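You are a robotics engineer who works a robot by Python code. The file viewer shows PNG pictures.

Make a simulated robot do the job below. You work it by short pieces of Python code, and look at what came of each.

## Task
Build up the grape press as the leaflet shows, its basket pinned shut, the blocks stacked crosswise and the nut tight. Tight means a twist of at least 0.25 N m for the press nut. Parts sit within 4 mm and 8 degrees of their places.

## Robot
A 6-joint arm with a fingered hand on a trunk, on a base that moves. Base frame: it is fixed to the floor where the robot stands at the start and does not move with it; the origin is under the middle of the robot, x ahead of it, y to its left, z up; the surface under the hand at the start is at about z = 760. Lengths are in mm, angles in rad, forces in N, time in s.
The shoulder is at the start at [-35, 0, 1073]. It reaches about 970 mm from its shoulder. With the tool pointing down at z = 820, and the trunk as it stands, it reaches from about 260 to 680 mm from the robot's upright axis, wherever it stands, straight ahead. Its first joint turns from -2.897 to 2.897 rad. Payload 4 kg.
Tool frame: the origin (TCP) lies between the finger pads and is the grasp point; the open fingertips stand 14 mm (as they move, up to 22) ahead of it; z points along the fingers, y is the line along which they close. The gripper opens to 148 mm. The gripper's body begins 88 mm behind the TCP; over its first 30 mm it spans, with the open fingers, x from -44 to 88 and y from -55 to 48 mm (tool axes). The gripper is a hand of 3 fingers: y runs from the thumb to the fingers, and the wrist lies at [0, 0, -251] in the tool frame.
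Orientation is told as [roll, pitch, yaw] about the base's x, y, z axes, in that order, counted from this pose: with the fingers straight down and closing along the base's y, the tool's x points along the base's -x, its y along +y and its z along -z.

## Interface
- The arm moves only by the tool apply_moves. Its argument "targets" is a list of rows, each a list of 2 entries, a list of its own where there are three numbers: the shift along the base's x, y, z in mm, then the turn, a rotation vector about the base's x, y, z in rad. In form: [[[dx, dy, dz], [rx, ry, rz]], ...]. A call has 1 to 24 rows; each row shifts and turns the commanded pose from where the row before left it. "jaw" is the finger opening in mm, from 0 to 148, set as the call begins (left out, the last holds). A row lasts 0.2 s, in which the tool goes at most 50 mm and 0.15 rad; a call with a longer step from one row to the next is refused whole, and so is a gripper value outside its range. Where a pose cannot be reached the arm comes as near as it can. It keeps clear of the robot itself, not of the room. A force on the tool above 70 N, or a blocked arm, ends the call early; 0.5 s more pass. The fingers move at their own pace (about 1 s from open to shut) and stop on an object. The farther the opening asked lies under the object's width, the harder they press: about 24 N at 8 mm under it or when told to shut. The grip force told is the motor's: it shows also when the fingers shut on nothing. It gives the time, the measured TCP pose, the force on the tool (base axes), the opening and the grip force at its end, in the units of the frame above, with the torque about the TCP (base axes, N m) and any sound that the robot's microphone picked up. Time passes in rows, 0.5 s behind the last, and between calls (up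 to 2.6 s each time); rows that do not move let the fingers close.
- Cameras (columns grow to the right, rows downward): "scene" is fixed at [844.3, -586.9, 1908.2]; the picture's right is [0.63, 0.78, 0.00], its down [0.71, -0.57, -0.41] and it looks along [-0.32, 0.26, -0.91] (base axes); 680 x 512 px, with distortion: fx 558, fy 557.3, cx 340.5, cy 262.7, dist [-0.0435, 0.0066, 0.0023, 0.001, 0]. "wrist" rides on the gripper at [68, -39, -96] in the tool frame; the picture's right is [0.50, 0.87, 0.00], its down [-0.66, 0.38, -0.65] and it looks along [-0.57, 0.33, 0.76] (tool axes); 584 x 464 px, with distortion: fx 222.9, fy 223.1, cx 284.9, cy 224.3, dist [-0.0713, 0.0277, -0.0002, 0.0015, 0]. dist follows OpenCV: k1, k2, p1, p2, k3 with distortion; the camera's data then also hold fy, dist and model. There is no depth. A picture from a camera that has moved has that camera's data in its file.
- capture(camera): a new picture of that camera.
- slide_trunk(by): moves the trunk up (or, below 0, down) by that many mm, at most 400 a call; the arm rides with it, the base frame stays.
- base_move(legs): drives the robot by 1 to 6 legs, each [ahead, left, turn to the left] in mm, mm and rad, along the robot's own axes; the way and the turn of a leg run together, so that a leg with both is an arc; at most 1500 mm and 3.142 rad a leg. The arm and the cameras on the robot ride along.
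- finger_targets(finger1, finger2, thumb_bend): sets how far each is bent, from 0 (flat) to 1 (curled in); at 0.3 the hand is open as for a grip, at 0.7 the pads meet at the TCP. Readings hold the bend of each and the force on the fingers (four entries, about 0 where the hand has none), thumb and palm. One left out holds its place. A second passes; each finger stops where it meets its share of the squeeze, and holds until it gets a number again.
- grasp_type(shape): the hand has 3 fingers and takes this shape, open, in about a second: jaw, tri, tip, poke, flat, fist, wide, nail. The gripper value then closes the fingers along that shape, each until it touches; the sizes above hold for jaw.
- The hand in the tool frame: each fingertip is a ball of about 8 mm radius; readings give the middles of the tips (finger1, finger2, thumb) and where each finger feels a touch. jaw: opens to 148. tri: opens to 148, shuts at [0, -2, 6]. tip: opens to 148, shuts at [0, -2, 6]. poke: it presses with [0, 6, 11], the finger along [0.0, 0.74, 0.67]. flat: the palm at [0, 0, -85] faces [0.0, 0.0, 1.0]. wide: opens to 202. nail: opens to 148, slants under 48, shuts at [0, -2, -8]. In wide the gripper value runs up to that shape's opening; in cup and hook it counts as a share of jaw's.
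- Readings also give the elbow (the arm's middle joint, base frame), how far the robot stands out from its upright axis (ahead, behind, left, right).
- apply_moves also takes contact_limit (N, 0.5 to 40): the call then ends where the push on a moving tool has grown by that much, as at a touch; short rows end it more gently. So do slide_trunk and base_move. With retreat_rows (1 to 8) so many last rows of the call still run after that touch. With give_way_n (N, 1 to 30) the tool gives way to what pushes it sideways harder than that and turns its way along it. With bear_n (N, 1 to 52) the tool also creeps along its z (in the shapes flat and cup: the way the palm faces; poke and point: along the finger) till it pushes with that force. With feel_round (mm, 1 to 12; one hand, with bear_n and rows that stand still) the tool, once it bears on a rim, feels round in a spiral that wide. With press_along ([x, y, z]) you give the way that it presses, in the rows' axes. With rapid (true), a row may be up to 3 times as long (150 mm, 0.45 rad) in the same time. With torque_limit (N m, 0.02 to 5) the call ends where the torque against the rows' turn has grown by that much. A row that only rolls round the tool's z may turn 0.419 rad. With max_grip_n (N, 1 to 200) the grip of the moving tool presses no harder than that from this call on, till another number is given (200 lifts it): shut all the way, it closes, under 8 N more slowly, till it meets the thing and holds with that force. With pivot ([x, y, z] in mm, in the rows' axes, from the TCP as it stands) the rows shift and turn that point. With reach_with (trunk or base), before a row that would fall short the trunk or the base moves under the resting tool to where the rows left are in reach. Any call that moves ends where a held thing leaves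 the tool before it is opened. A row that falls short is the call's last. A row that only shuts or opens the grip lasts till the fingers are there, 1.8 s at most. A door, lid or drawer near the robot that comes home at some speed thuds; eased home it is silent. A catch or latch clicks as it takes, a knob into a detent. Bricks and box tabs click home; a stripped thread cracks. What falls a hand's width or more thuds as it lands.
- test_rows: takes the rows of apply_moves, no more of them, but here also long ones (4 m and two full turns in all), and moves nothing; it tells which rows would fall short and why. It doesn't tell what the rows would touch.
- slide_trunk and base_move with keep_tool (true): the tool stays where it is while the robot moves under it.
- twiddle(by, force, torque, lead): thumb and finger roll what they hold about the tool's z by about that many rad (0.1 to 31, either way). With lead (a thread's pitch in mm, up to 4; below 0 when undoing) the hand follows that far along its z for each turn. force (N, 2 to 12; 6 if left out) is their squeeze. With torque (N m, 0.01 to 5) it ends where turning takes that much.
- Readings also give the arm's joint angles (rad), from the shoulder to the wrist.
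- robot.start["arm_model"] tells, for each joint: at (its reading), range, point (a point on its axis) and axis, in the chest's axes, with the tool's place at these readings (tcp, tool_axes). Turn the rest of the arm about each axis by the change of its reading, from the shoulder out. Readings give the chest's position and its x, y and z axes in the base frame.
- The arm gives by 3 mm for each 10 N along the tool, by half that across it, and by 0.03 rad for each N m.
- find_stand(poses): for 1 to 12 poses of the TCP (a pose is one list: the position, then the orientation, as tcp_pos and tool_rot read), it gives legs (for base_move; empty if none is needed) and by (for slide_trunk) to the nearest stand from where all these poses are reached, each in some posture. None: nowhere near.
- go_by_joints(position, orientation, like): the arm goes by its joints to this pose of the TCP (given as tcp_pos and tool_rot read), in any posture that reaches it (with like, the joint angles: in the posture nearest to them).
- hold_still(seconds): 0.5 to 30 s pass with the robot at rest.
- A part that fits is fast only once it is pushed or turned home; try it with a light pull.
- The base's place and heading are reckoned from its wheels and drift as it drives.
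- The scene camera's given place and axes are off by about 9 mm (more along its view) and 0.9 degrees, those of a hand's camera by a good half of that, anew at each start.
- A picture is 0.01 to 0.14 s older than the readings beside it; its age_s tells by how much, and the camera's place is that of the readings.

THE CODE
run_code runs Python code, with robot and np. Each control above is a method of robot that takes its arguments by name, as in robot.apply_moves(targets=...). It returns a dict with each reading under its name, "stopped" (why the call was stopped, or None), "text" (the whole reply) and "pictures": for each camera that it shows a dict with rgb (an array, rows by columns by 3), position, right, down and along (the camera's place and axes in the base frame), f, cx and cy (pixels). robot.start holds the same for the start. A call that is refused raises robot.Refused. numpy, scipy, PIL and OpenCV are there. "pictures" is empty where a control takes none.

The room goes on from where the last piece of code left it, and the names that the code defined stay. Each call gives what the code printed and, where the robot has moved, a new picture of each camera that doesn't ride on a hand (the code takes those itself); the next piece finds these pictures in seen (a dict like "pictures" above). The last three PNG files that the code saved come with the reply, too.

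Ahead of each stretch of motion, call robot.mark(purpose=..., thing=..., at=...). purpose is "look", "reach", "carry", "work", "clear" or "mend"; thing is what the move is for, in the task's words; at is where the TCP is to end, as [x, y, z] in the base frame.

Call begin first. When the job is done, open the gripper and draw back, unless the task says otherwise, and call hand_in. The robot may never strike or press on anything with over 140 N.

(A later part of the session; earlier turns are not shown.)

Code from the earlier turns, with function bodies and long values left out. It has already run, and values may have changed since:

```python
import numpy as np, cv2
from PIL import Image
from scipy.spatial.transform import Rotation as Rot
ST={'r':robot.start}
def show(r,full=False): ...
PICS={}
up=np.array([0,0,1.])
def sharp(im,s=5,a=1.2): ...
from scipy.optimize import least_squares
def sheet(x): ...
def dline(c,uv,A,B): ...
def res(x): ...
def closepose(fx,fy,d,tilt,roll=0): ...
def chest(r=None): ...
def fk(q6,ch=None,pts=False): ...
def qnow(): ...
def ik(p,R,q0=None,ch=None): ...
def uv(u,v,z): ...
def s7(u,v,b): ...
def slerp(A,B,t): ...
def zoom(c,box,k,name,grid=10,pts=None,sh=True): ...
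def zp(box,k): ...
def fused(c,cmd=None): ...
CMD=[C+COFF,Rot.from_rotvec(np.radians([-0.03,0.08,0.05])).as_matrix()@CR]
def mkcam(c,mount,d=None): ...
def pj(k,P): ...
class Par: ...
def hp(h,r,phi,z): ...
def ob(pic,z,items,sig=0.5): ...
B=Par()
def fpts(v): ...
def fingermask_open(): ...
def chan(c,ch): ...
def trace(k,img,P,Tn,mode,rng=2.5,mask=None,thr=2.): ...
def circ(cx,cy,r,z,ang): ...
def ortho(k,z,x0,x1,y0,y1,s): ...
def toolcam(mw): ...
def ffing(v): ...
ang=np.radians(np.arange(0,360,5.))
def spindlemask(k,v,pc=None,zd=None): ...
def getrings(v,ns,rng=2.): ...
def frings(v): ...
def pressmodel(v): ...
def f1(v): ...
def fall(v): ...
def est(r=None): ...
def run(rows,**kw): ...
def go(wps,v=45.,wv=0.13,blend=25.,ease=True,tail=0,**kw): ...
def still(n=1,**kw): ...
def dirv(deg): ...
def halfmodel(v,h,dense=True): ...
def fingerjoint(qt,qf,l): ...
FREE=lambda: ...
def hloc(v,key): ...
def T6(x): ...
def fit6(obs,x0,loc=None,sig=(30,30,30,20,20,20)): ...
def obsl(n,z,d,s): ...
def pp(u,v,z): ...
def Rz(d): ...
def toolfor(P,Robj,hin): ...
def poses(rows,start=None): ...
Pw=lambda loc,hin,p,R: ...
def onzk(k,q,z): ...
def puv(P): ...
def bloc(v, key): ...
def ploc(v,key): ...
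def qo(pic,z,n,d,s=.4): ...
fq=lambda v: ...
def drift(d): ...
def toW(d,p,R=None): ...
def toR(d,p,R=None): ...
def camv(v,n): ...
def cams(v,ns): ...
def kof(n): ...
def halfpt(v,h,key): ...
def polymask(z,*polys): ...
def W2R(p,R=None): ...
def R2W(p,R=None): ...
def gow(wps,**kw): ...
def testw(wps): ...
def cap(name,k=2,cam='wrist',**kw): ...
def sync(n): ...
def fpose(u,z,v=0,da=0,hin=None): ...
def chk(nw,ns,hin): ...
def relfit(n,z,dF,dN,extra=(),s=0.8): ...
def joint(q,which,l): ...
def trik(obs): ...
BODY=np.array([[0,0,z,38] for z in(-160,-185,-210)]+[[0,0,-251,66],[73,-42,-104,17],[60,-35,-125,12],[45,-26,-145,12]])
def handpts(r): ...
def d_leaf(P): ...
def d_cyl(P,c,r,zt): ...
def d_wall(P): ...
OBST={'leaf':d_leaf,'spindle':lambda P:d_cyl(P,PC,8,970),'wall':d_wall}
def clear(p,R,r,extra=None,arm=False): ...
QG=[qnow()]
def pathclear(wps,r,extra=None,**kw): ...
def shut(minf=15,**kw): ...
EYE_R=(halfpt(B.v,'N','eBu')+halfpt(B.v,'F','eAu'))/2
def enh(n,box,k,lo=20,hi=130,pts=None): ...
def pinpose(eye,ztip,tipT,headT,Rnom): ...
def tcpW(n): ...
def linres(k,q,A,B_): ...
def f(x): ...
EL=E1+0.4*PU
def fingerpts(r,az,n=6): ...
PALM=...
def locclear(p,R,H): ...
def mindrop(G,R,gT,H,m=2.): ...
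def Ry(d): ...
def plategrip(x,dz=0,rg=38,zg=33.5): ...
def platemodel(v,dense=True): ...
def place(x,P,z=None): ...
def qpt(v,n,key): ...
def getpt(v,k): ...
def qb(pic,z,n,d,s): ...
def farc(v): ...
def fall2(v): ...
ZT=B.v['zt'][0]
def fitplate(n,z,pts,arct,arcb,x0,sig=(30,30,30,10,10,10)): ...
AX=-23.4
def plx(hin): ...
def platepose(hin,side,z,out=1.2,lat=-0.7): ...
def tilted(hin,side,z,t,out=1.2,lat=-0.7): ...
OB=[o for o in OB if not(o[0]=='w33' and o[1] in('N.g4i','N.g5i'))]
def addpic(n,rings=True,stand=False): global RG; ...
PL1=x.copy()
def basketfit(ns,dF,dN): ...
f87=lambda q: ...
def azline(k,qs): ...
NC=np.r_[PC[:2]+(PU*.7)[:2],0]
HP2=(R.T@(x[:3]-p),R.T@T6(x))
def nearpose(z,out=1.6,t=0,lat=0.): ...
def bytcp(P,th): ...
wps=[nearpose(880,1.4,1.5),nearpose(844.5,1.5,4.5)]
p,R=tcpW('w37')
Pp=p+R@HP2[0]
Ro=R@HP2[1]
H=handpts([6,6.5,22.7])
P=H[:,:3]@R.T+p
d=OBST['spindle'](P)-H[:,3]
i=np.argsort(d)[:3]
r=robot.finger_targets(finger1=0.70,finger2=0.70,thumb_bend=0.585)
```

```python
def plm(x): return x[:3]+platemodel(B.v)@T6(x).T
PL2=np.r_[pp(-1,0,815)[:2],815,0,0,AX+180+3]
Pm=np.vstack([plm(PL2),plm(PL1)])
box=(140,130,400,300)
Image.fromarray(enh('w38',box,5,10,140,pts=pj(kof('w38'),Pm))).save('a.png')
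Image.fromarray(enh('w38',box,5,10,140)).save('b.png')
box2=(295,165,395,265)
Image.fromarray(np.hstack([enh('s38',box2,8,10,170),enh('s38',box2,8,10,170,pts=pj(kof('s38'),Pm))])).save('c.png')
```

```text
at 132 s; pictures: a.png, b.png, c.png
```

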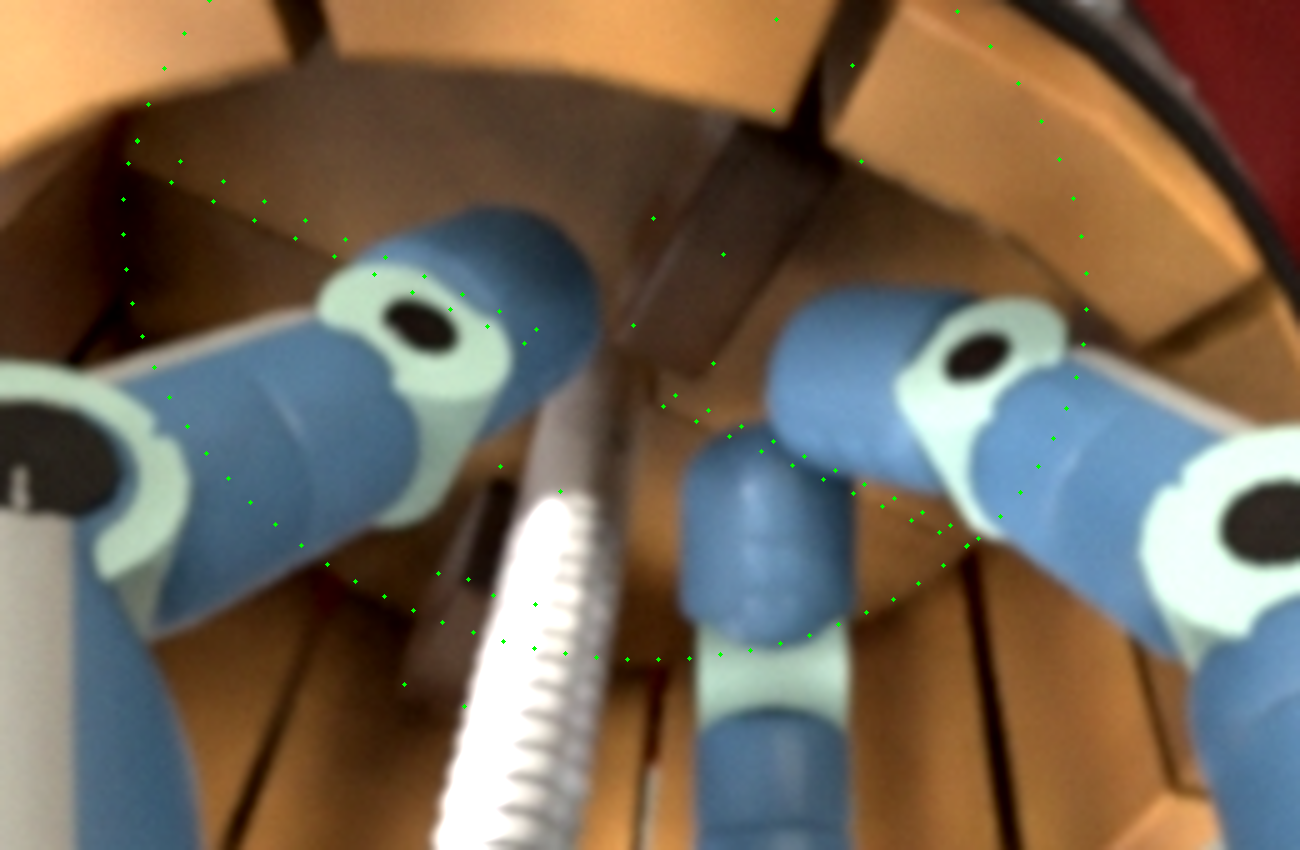

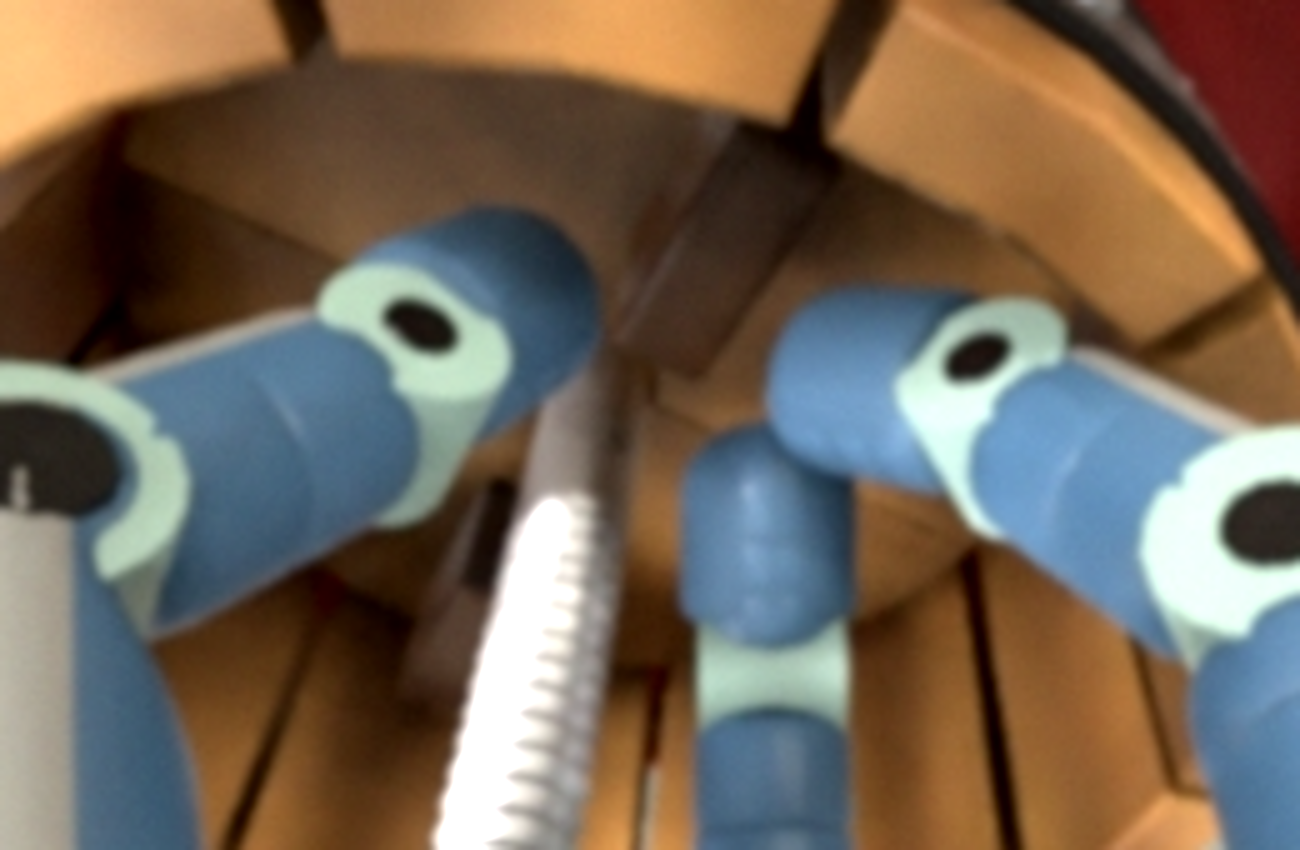

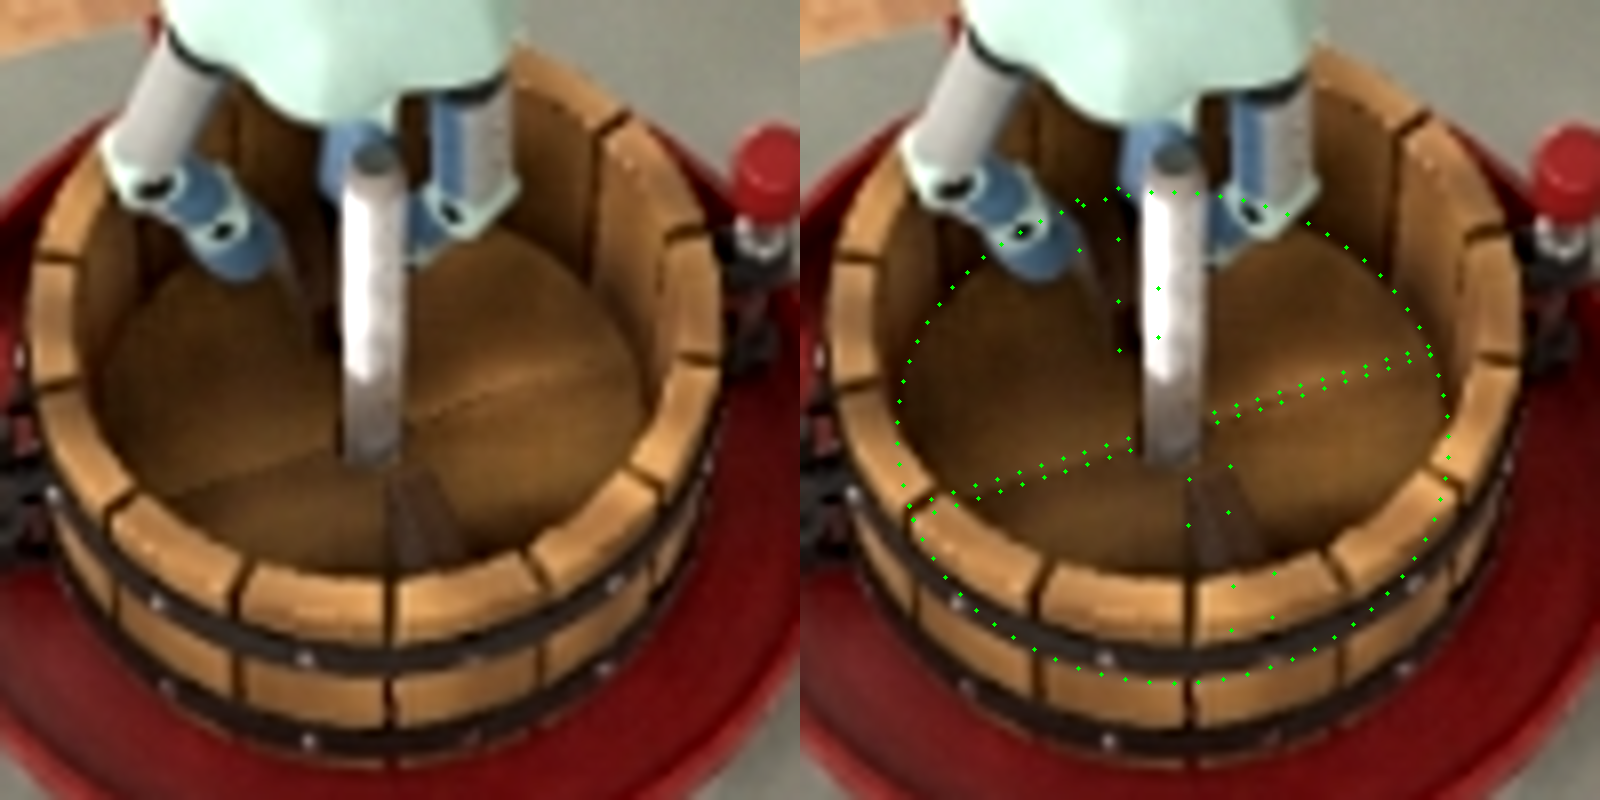

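```python
print(np.unique(PALM[:,2]),[np.round(np.hypot(PALM[PALM[:,2]==z_,0],PALM[PALM[:,2]==z_,1]).max(),1) for z_ in np.unique(PALM[:,2])]);print(BODY)
print({k:B.v[k] for k in B.v if k in('A','B','C','D','blk','bl','zt','pl')});print(list(B.v.keys()))
```

```text
[-132. -124. -115. -106.  -98.  -91.  -89.] [np.float64(44.0), np.float64(44.0), np.float64(44.0), np.float64(44.0), np.float64(44.0), np.float64(44.0), np.float64(32.0)]
[[   0    0 -160   38]
 [   0    0 -185   38]
 [   0    0 -210   38]
 [   0    0 -251   66]
 [  73  -42 -104   17]
 [  60  -35 -125   12]
 [  45  -26 -145   12]]
{'zt': array([760.72]), 'blk': array([108.86,  29.3 ,  41.58]), 'A': array([ 169.67, -342.  ,   51.85]), 'B': array([ 422.02, -599.03,   71.77]), 'C': array([ 485.41, -471.53,   60.07]), 'D': array([ 494.94, -818.72,   68.47]), 'pl': array([76.08, 16.57, 28.01, 62.12, 11.73, 43.31])}
['mw', 'ms', 'dw0', 'dw3', 'dw4', 'zt', 'hg', 'ze', 'h1', 'h2', 'sp', 'pin1', 'pin2', 'bolt', 'stFR', 'redhole', 'T1', 'T2', 'pc', 'zd', 'rr', 'rim', 'fd1', 'fd2', 'disc', 'foot', 'fz_', 'dw6', 'riv', 'h2b', 'dw7', 'st2', 'N', 'zf', 'dw11', 'dw12', 'F', 'dw17', 'dw18', 'dw20', 'dw24', 'blk', 'A', 'B', 'C', 'D', 'P1', 'P2', 'pl', 'dw19', 'dw27', 'dw33']
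at 132 s; pictures: none, as the robot has not moved
```

```python
from scipy.optimize import differential_evolution, minimize
BL,BW,BH=B.v['blk']
AZ=np.radians([30,150,270]);DIRS=np.c_[np.cos(AZ),np.sin(AZ),np.zeros(3)]
def dbox(P,c,h):
    q=np.abs(P-c)-h;return np.linalg.norm(np.maximum(q,0),axis=1)+np.minimum(q.max(1),0)
def bgrip(x,opt):
    # block frame: origin top centre, X along, Y outward, Z up. opt=+1 fingers outside, -1 fingers inside
    R=Rot.from_euler('xyz',x[3:6],degrees=True).as_matrix()@(np.diag([-1,1,-1.]) if opt>0 else np.diag([1,-1,-1.]));p=np.array(x[:3],float)
    c=p+R@[0,0,5.5];D=DIRS@R.T;side=np.array([opt,opt,-opt])*(BW/2+7.3)
    r=(side-c[1])/D[:,1];return p,R,r,c+D*r[:,None]
def bclear(p,R,r,drop,V=37.6,ztop=873.4,op=2.5):
    o=[]
    for rr in (r,r+op):
        H=handpts(np.clip(rr,5,82));P=H[:,:3]@R.T+p+[0,V,ztop+drop];rad=np.hypot(P[:,0],P[:,1])
        h=np.abs(rad-86)-5.7;z=P[:,2]-899.5;w=np.where(z>0,np.hypot(np.maximum(h,0),z),h)-H[:,3]
        h=rad-8;z=P[:,2]-969;s=np.where(z>0,np.hypot(np.maximum(h,0),z),h)-H[:,3]
        o.append([w.min(),s.min()])
    return np.min(o,0)
def bcost(x,opt,dmin,psimax,cl=2.5,verbose=False):
    p,R,r,T=bgrip(x,opt);pen=0
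    pen+=np.maximum(6-r,0).sum()+np.maximum(r-60,0).sum()+np.maximum(T[:,2]+dmin,0).sum()+np.maximum(np.abs(T[:,0])-49,0).sum()
    lo,hi=sorted(T[:2,0]);pen+=max(0,lo+3-T[2,0])+max(0,T[2,0]-hi+3)
    zl=np.interp(T[2,0],[lo,hi],T[np.argsort(T[:2,0]),2]);pen+=max(0,abs(zl-T[2,2])-psimax)
    c=bclear(p,R,r,x[6]);pen+=np.maximum(cl-c,0).sum()
    if verbose: print(opt,'x',np.round(x,1),'r',r.round(1),'tips',T.round(1).tolist(),'clear',c.round(1),'pen',round(pen,2))
    return x[6]+5*pen+0.02*(abs(x[3])+abs(x[4])+abs(x[5]))+0.02*abs(x[0])
import time;t0=time.time()
for opt in(-1,1):
  for psimax in (3,8):
    s=differential_evolution(bcost,[(-30,30),(-25,25),(-15,10),(-25,25),(-35,35),(-25,25),(0,30)],args=(opt,5,psimax),maxiter=120,popsize=12,seed=1,tol=1e-3,polish=False);bcost(s.x,opt,5,psimax,verbose=True);print(time.time()-t0)
```

```text
-1 x [  0.2 -16.4  -2.1   3.9  -0.2  -0.4  21.8] r [11.7 12.  38.1] tips [[10.4, -22.0, -8.0], [-10.2, -22.0, -8.0], [0.5, 22.0, -5.0]] clear [2.5 2.7] pen 0.0
16.261993169784546
-1 x [  0.1 -16.5  -4.2   7.1  -0.1   0.   19.5] r [12.4 12.4 38. ] tips [[10.9, -22.0, -10.5], [-10.6, -22.0, -10.5], [0.1, 22.0, -5.0]] clear [2.5 2.5] pen 0.0
36.30711245536804
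1 x [ -9.1  11.2  -0.3   3.8   0.9 -13.3  26.4] r [15.1 36.2 34.6] tips [[-20.0, 22.0, -5.0], [25.6, 22.0, -5.0], [-17.0, -22.0, -8.0]] clear [2.5 2.5] pen 0.0
57.20853281021118
1 x [ 9.  10.6 -1.5 10.  -2.4 13.2 23.9] r [36.7 15.3 35.1] tips [[-26.1, 22.0, -5.0], [20.2, 22.0, -5.0], [17.2, -22.0, -12.9]] clear [2.5 2.5] pen 0.01
77.62100052833557
at 132 s; pictures: none, as the robot has not moved
```

```python
print(EYE_R,EL,puv(EYE_R) if len(EYE_R)>2 else '', B.v['pin1'],B.v['pin2'],NC)
for k in list(robot.start.keys()): print(k, str(robot.start[k])[:200] if k not in('pictures','text') else '')
```

```text
[ 343.51 -299.23  885.6 ] [ 428.98 -100.85  886.17] [  -0.66 -107.21  885.6 ] [ 534.18 -508.48  872.46] [ 553.53 -462.21  872.93] [ 387.34 -201.38    0.  ]
stopped None
text 
time 0.0
tcp_pos [341.6, -46.5, 1132.8]
tool_rot [0.001, 0.001, 0.0]
contact_force [0.5, 0.3, 0.1]
moment [-0.05, -0.01, 0.01]
finger_gap 147.8
finger_force 0.0
shape jaw
bend [0.3, 0.3, 0.3]
finger forces [0.0, 0.0, 0.1, 0.0, 0.0, 0.0]
fingertips [[70.6, 41.3, 5.8], [-71.1, 40.9, 5.5], [-0.1, -81.3, 6.5]]
joint angles [0.147, -0.168, 0.0, 1.861, 0.026, 1.281, -1.721]
elbow [6.4, 4.3, 1447.4]
trunk travel left (down, up) [-225.0, 92.0]
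robot x, y, heading [2.7, -1.8, -0.001]
stands out [425.0, 302.0, 355.0, 260.0]
chest position [-63.2, -0.4, 1077.6]
chest axes [[0.9857, 0.0, -0.1686], [0.0, 1.0, 0.0], [0.1686, 0.0, 0.9857]]
pictures 
arm_model {'at': [0.14573, -0.16773, 0.0, 1.8607, 0.02548, 1.2809, -1.72177], 'range': [[-2.86234, 2.86234], [-1.46608, 2.05949], [0.0, 0.0], [0.03491, 2.56563], [-2.86234, 2.86234], [-2.00713, 2.00713], [-3.00
at 132 s; pictures: none, as the robot has not moved
```

```python
def egrip(delta,psi,off,depth,rt=82,phi=0):
    # block frame: X along, Y outward, Z up, origin top centre. thumb points outward(+Y). pinch line at Y=-off, Z=-depth
    R=Rot.from_euler('xyz',[psi,phi,delta],degrees=True).as_matrix()@np.diag([1,-1,-1.])
    D=DIRS@R.T;L=BL+2*7.3
    # r1*D0-r2*D1=(L,0,0) in least squares
    r=np.linalg.lstsq(np.c_[D[0],-D[1]],[L,0,0],rcond=None)[0]
    p=np.array([L/2,-off,-depth])-D[0]*r[0]-R@[0,0,5.5]
    return p,R,np.r_[r,rt]
def eclear(p,R,r,V=37.3,drop=0,op=2.):
    o=[]
    for rr in (r,r+[op,op,0]):
        H=handpts(np.clip(rr,5,82));P=H[:,:3]@R.T+p+[0,V,873.4+drop];rad=np.hypot(P[:,0],P[:,1])
        h=np.abs(rad-86)-5.7;z=P[:,2]-899.5;w=np.where(z>0,np.hypot(np.maximum(h,0),z),h)-H[:,3]
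        h=rad-8;z=P[:,2]-969;s=np.where(z>0,np.hypot(np.maximum(h,0),z),h)-H[:,3]
        h=np.hypot(P[:,0],P[:,1]-108.5)-10;z=P[:,2]-926.3;pi=np.where(z>0,np.hypot(np.maximum(h,0),z),h)-H[:,3]
        o.append([w.min(),s.min(),pi.min()])
    return np.array(o).round(1).tolist()
for de in(0,2,3):
  for ps in(-6,-3,0,3,6):
    p,R,r=egrip(de,ps,4,7);print(de,ps,p.round(1),r.round(1),eclear(p,R,r))
```

```text
0 -6 [-0.  32.  -5.3] [71.3 71.3 82. ] [[0.4, 23.1, 2.6], [-0.2, 23.1, 2.6]]
0 -3 [-0.  31.9 -3.4] [71.3 71.3 82. ] [[0.9, 18.0, 1.6], [0.3, 18.0, 1.6]]
0 0 [-0.  31.6 -1.5] [71.3 71.3 82. ] [[1.4, 12.9, 2.1], [0.7, 12.9, 2.1]]
0 3 [-0.  31.3  0.4] [71.3 71.3 82. ] [[1.8, 7.5, 1.1], [1.1, 7.5, 1.1]]
0 6 [-0.  30.9  2.2] [71.3 71.3 82. ] [[2.2, 2.2, 1.7], [1.1, 2.2, 1.7]]
2 -6 [-5.  31.8 -5.5] [75.5 67.  82. ] [[-0.6, 23.1, 3.2], [-1.0, 23.1, 3.2]]
2 -3 [-5.  31.7 -3.5] [75.5 66.9 82. ] [[0.0, 18.1, 2.5], [-0.6, 18.1, 2.5]]
2 0 [-5.  31.5 -1.5] [75.5 66.9 82. ] [[0.5, 13.0, 2.8], [-0.1, 13.0, 2.8]]
2 3 [-5.  31.1  0.5] [75.5 66.9 82. ] [[0.9, 7.7, 2.1], [0.3, 7.7, 2.1]]
2 6 [-4.9 30.7  2.4] [75.5 67.  82. ] [[1.4, 2.3, 2.6], [0.8, 2.3, 2.6]]
3 -6 [-7.4 31.6 -5.6] [77.6 64.8 82. ] [[-1.3, 23.2, 4.2], [-1.6, 23.2, 4.2]]
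3 -3 [-7.5 31.5 -3.5] [77.6 64.7 82. ] [[-0.5, 18.1, 3.6], [-1.0, 18.1, 3.6]]
3 0 [-7.5 31.3 -1.5] [77.6 64.7 82. ] [[0.1, 13.1, 3.7], [-0.6, 13.1, 3.7]]
3 3 [-7.4 30.9  0.5] [77.6 64.7 82. ] [[0.5, 7.8, 3.1], [-0.1, 7.8, 3.1]]
3 6 [-7.4 30.4  2.5] [77.6 64.8 82. ] [[1.0, 2.5, 3.8], [0.3, 2.5, 3.8]]
at 132 s; pictures: none, as the robot has not moved
```

```python
def sgrip(rf,psi,dth):
    R=Rot.from_euler('x',psi,degrees=True).as_matrix()@np.diag([1,-1,-1.]);D=DIRS@R.T;h=BW/2+7.3
    cy=-h-D[0,1]*rf;rt=(h-cy)/D[2,1];cz=-dth-D[2,2]*rt
    return np.array([0,cy,cz])-R@[0,0,5.5],R,np.array([rf,rf,rt])
for rf in(8,14,20,25,29.3):
    row=[]
    for ps in(0,3,6,9,12):
        p,R,r=sgrip(rf,ps,5)
        for d in np.arange(0,40,.5):
            c=bclear(p,R,r,d,V=36.8,op=2.)
            if c.min()>=2: break
        row.append((ps,float(d),c.round(1).tolist()))
    print(rf,r[2].round(1),row)
```

```text
8 40.9 [(0, 39.5, [12.8, 0.3]), (3, 39.5, [13.0, 0.2]), (6, 39.5, [13.3, 0.1]), (9, 39.5, [13.4, 0.0]), (12, 39.5, [13.5, -0.0])]
14 37.9 [(0, 21.5, [2.0, 3.2]), (3, 20.0, [2.2, 3.2]), (6, 18.5, [2.6, 2.2]), (9, 21.0, [4.9, 2.0]), (12, 24.5, [7.3, 2.2])]
20 34.9 [(0, 22.0, [2.3, 6.8]), (3, 20.0, [2.2, 6.8]), (6, 18.5, [2.5, 2.0]), (9, 21.0, [4.8, 2.4]), (12, 24.0, [7.0, 2.1])]
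25 32.4 [(0, 22.0, [2.2, 10.3]), (3, 20.0, [2.1, 6.8]), (6, 18.5, [2.4, 2.3]), (9, 21.5, [5.0, 2.1]), (12, 23.5, [6.8, 2.1])]
29.3 30.2 [(0, 22.0, [2.2, 11.9]), (3, 20.0, [2.0, 6.6]), (6, 18.0, [2.1, 2.0]), (9, 21.5, [4.9, 2.2]), (12, 23.5, [6.8, 2.2])]
at 132 s; pictures: none, as the robot has not moved
```

```python
Pr=np.array([543,-485,809.])
for n,c in PICS.items():
    if n[0]!='w': continue
    try:
        k=kof(n);q=pj(k,Pr)[0];d=np.linalg.norm(k['position']-Pr);al=(Pr-k['position'])@k['along']
        if 20<q[0]<564 and 20<q[1]<444 and al>0 and d<450: print(n,q.round(),round(d),k['position'].round())
    except Exception as e: print(n,e)
print(set(o[0] for o in OB if o[1][:2] in('B:','C:','D:','A:')))
print([(o[0],o[1]) for o in OB if o[1][:2] in('B:','C:','D:','A:')])
```

```text
w18 [267. 161.] 215 [ 504. -403. 1004.]
w19 [262. 186.] 175 [ 503. -402.  958.]
w21 [250. 267.] 441 [ 273. -269. 1082.]
w22 [246. 301.] 402 [ 271. -269. 1011.]
w23 [320. 144.] 207 [ 466. -473. 1001.]
w27 [ 51. 160.] 238 [ 618. -667.  942.]
w29 [ 60. 160.] 239 [ 620. -665.  946.]
w37 [ 39. 251.] 431 [ 273. -193.  974.]
w38 [ 40. 251.] 431 [ 272. -193.  975.]
{'w19', 's0', 'w18', 'w27', 'w3'}
[('s0', 'D:-nt'), ('s0', 'D:+nt'), ('s0', 'D:+ft'), ('s0', 'D:-ft'), ('s0', 'D:+fb'), ('s0', 'D:-fb'), ('s0', 'B:-nt'), ('s0', 'B:+nt'), ('s0', 'B:-ft'), ('s0', 'B:+fb'), ('s0', 'B:-fb'), ('s0', 'C:-nt'), ('s0', 'C:+nt'), ('s0', 'C:-ft'), ('s0', 'C:-fb'), ('s0', 'A:-nt'), ('s0', 'A:+nt'), ('s0', 'A:+ft'), ('s0', 'A:-ft'), ('s0', 'A:-fb'), ('s0', 'A:+fb'), ('w3', 'A:-nt'), ('w3', 'A:+nt'), ('w3', 'A:+ft'), ('w3', 'A:-ft'), ('w3', 'A:+nb'), ('w3', 'A:+fb'), ('w27', 'D:+ft'), ('w27', 'D:+fb'), ('w27', 'D:+nb'), ('w27', 'D:-ft'), ('w27', 'D:-nt'), ('w19', 'C:-nt'), ('w19', 'C:-ft'), ('w19', 'C:+ft'),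 ('w19', 'C:+nt'), ('w19', 'C:+nb'), ('w19', 'B:+nt'), ('w19', 'B:+ft'), ('w19', 'B:-ft'), ('w19', 'B:-nt'), ('w19', 'B:+nb'), ('w18', 'C:-nt'), ('w18', 'C:-ft'), ('w18', 'C:+ft'), ('w18', 'C:+nt'), ('w18', 'B:+ft'), ('w18', 'B:+fb')]
at 132 s; pictures: none, as the robot has not moved
```

```python
def blkpts(n): return np.array([qpt(B.v,n,a+b+c) for a in'+-' for b in'nf' for c in'tb'])
zoom('w19',(190,110,370,270),6,'a.png',pts=pj(kof('w19'),blkpts('C')));zoom('w23',(250,80,420,240),6,'b.png',pts=pj(kof('w23'),blkpts('C')));zoom('s38',(230,305,330,390),10,'c.png',pts=pj(kof('s38'),blkpts('C')));
```

```text
at 132 s; pictures: a.png, b.png, c.png
```

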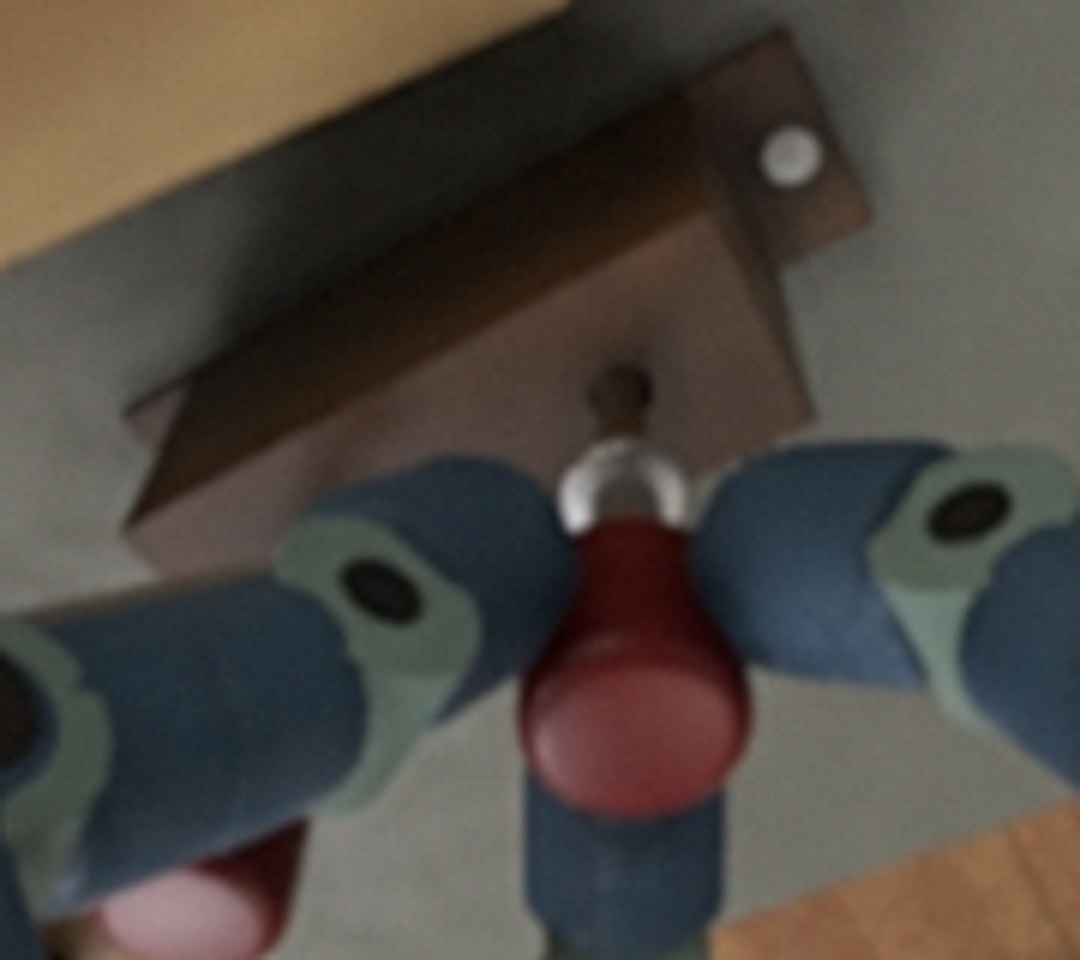

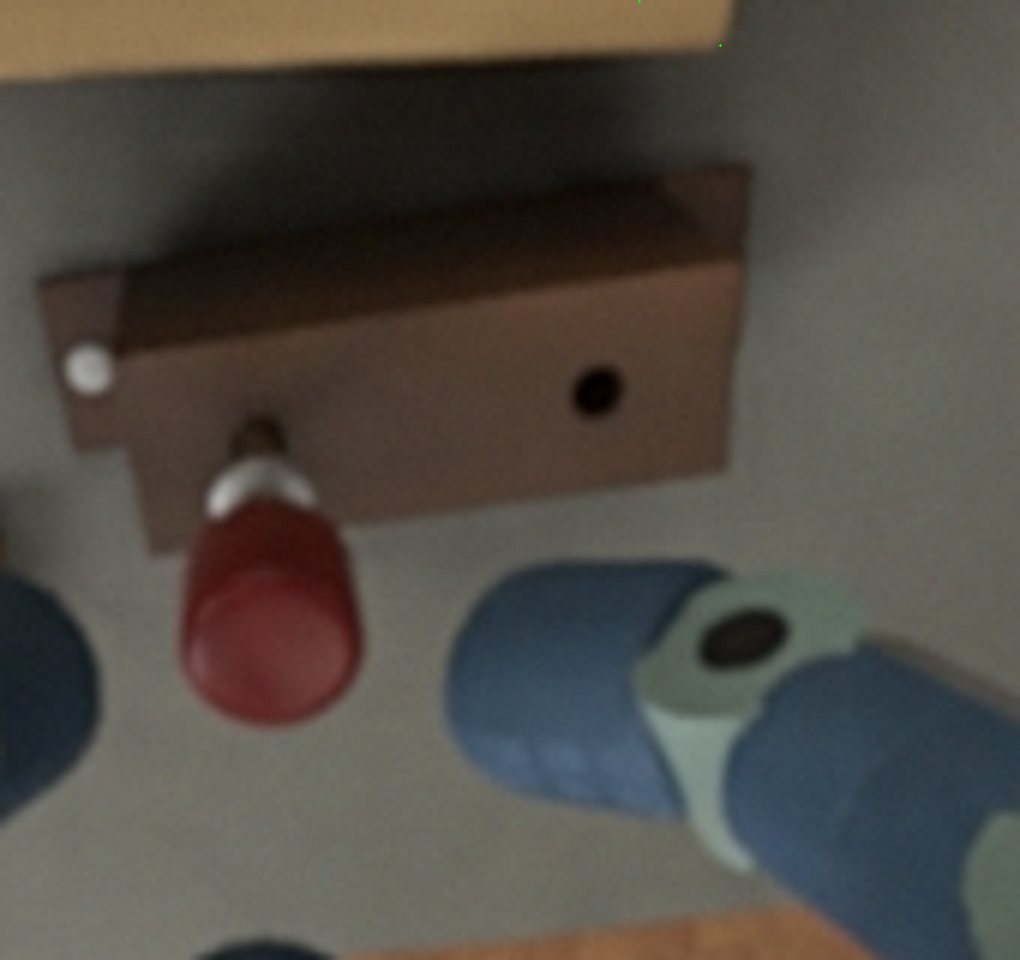

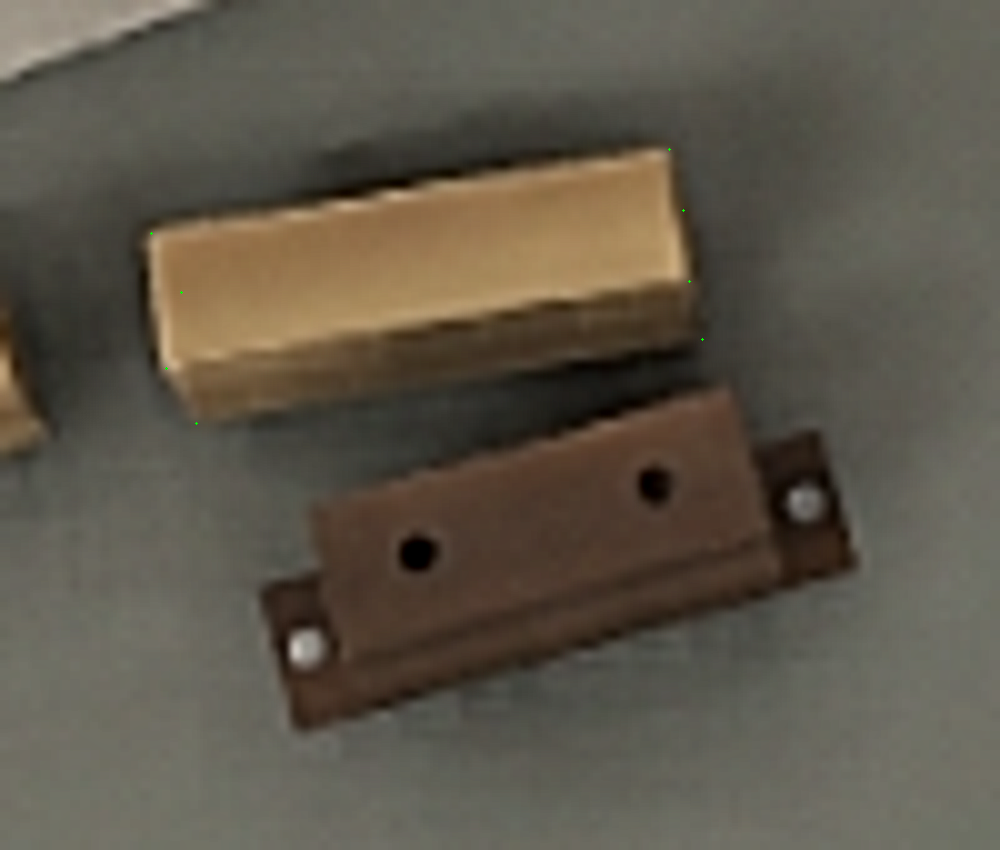

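```python
za=zp((190,110,370,270),6);zb=zp((250,80,420,240),6);zc=zp((230,305,330,390),10)
RK=[]
for a,b,c in [((710,212),(115,358),(728,383)),((122,530),(742,258),(310,508)),((815,418),(150,555),(770,535))]:
    P,e=trik([('w19',np.array(za(*a))),('w23',np.array(zb(*b))),('s38',np.array(zc(*c)))]);RK.append(P)
    loc=Rz(B.v['C'][2]).T@(P-np.r_[B.v['C'][:2],0]);print(P,e.round(1),'in C frame',loc)
RK=np.array(RK)
def d_box(P,c,az,h): return dbox((P-c)@Rz(az),0,np.array(h))
rc=(RK[1]+RK[2])/2;raz=np.degrees(np.arctan2(*(RK[0]-RK[1])[1::-1]));rh=[np.linalg.norm(RK[0]-RK[1])/2,np.linalg.norm(RK[0]-RK[2])/2,RK[:,2].mean()-760]
print(rc,raz,rh)
OBST['rack']=lambda P:d_box(P,np.r_[rc[:2],760],raz,rh)
def bpick(x,thaz,psi=4,dth=5.5,rf=29.3,zt=None):
    """x=(x,y,az) block pose; thumb azimuth nearest thaz"""
    zt=ZT+BH if zt is None else zt
    a=x[2]+90;a=a if abs((a-thaz+180)%360-180)<90 else a+180
    p,R,r=sgrip(rf,psi,dth);Q=Rz(a-90)
    return np.array([x[0],x[1],zt])+Q@p,Q@R
for n in'BC':
    p,R=bpick(B.v[n],155);QG[0]=qnow();print(n,p,{k:round(v,1) for k,v in clear(p,R,38,arm=True).items()})
```

```text
[ 447.99 -405.29 1129.73] [  44.2  -49.6  -63.    12.3  -34.2 -117.3] in C frame [  38.74   65.48 1129.73]
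[ 435.55 -399.98 1179.71] [ 134.3  -99.4 -144.3   20.6    1.7 -152.8] in C frame [  37.14   78.91 1179.71]
[ 433.55 -401.29 1108.73] [  44.7  -56.8  -65.9   18.4  -40.3 -133.8] in C frame [  35.01   80.   1108.73]
[ 434.55 -400.63 1144.22] -23.140168626716793 [np.float64(25.888664160596722), np.float64(12.899869455911489), np.float64(379.38860970474434)]
B [ 429.36 -601.44  800.23] {'leaf': 64.6, 'spindle': 296.8, 'wall': 212.9, 'pins': 207.6, 'pillar': 276.6, 'rack': 87.3, 'arm': 65.8, 'q4': 1.6, 'q7': 2.6}
C [ 492.1  -475.39  800.23] {'leaf': 87.1, 'spindle': 198.7, 'wall': 114.6, 'pins': 155.1, 'pillar': 409.7, 'rack': 15.8, 'arm': 82.8, 'q4': 1.7, 'q7': 2.9}
at 132 s; pictures: none, as the robot has not moved
```

```python
def trik(obs,z0=820):
    f=lambda P:np.concatenate([pj(kof(n),P)[0]-q for n,q in obs]);s=least_squares(f,np.ravel(onzk(kof(obs[0][0]),obs[0][1],z0)));return s.x,s.fun
RK=[]
for a,b,c in [((710,212),(115,358),(728,383)),((122,530),(742,258),(310,508)),((815,418),(150,555),(770,535))]:
    for ob_ in ([('w19',np.array(za(*a)))],[('w23',np.array(zb(*b)))],[('s38',np.array(zc(*c)))]): print(ob_[0][0],onzk(kof(ob_[0][0]),ob_[0][1],809))
```

```text
w19 [ 550.05 -439.31  809.  ]
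w23 [ 515.5  -520.35  809.  ]
s38 [ 549.26 -439.8   809.  ]
w19 [ 515.08 -519.84  809.  ]
w23 [ 549.95 -439.21  809.  ]
s38 [ 515.7  -521.15  809.  ]
w19 [ 577.85 -451.39  809.  ]
w23 [ 544.03 -533.51  809.  ]
s38 [ 579.58 -452.89  809.  ]
at 132 s; pictures: none, as the robot has not moved
```

```python
RK=np.array([[549.8,-439.4,809],[515.4,-520.4,809],[578.7,-452.1,809]])
rc=(RK[1]+RK[2])/2;raz=np.degrees(np.arctan2(*(RK[0]-RK[1])[1::-1]));rh=[44,15.8,49]
p,R=bpick(B.v['C'],155);print({k:round(v,1) for k,v in clear(p,R,37).items()})
sync('w38');p0,R0=R2W(*CMD)
pB,RB=bpick(B.v['B'],155);print(ang(RB) if 0 else '',pB)
zB=-RB[:,2]
wps=[(p0+up*50-R0[:,2]*0,R0),(pp(-20,-5,1005),slerp(R0,RB,.08)),(pp(150,-130,1010),slerp(R0,RB,.6)),(pp(205,-300,930),RB),(pB+up*62,RB)]
pathclear(wps[:1],[8,8,30]);pathclear(wps,38,blend=35)
```

```text
{'leaf': 87.1, 'spindle': 198.7, 'wall': 114.6, 'pins': 155.1, 'pillar': 409.7, 'rack': 0.9}
 [ 429.36 -601.44  800.23]
3 rows, clearances {'leaf': 120.76, 'spindle': 12.73, 'wall': 6.74, 'pins': 52.68, 'pillar': 619.6, 'rack': 314.39, 'arm': 189.79, 'q4': 2.28, 'q7': 2.25}
17 rows, clearances {'leaf': 17.45, 'spindle': 2.68, 'wall': -11.06, 'pins': 51.19, 'pillar': 276.56, 'rack': 83.69, 'arm': 100.31, 'q4': 1.62, 'q7': 2.24}
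at 132 s; pictures: none, as the robot has not moved
```

```python
hB=pB+up*62
wps=[(p0+up*65,R0),(pp(-25,-5,1012),slerp(R0,RB,.05)),(pp(170,-70,1012),slerp(R0,RB,.45)),(pp(225,-260,935),slerp(R0,RB,.9)),(hB,RB)]
pathclear(wps,[8,8,30],blend=35);print(testw(wps) if 0 else '')
```

```text
17 rows, clearances {'leaf': 64.69, 'spindle': 8.21, 'wall': 10.2, 'pins': 54.19, 'pillar': 276.56, 'rack': 97.29, 'arm': 100.31, 'q4': 1.56, 'q7': 2.21}
at 132 s; pictures: none, as the robot has not moved
```

```python
robot.mark(purpose='reach',thing='first block',at=W2R(pB,RB)[0].tolist())
r=gow(wps,blend=35,v=42)
cap('w39');cap('s39',3,'scene',save=False)
zoom('w39',(100,0,470,300),3,'a.png',pts=pj(kof('w39'),blkpts('B')));
```

```text
t 135.7 stop None pos [430.7, -599.6, 860.4] rpy° [  -4.1    0.3 -108. ] F [0.6, 0.0, 0.2] M [0.0, -0.01, -0.05] gap 19.5 ff 0.2
   q [0.661, 0.593, 0.0, 1.625, 0.112, 0.862, -0.407] tips [[7.6, 3.9, 5.8], [-6.8, 4.8, 6.0], [0.2, -30.1, 5.6]] fF [0.0, 0.0, 0.1, 0.1, 0.1, 0.1] base [42.6, -281.8, 0.009]
    ["joints allow a turn about the tool's z of: [3.316, -2.618]"]
   est [ 430.18 -599.51  860.21] est-cmd [-0.94  1.04 -1.98] [-1.51, 1.41, -9.93]
w39 fused [ 430.49 -599.41  860.25] [-3.68, -2.74, -94.46] -cmd [-0.63  1.14 -1.94]
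at 136 s; pictures: scene, w39.png, a.png
```

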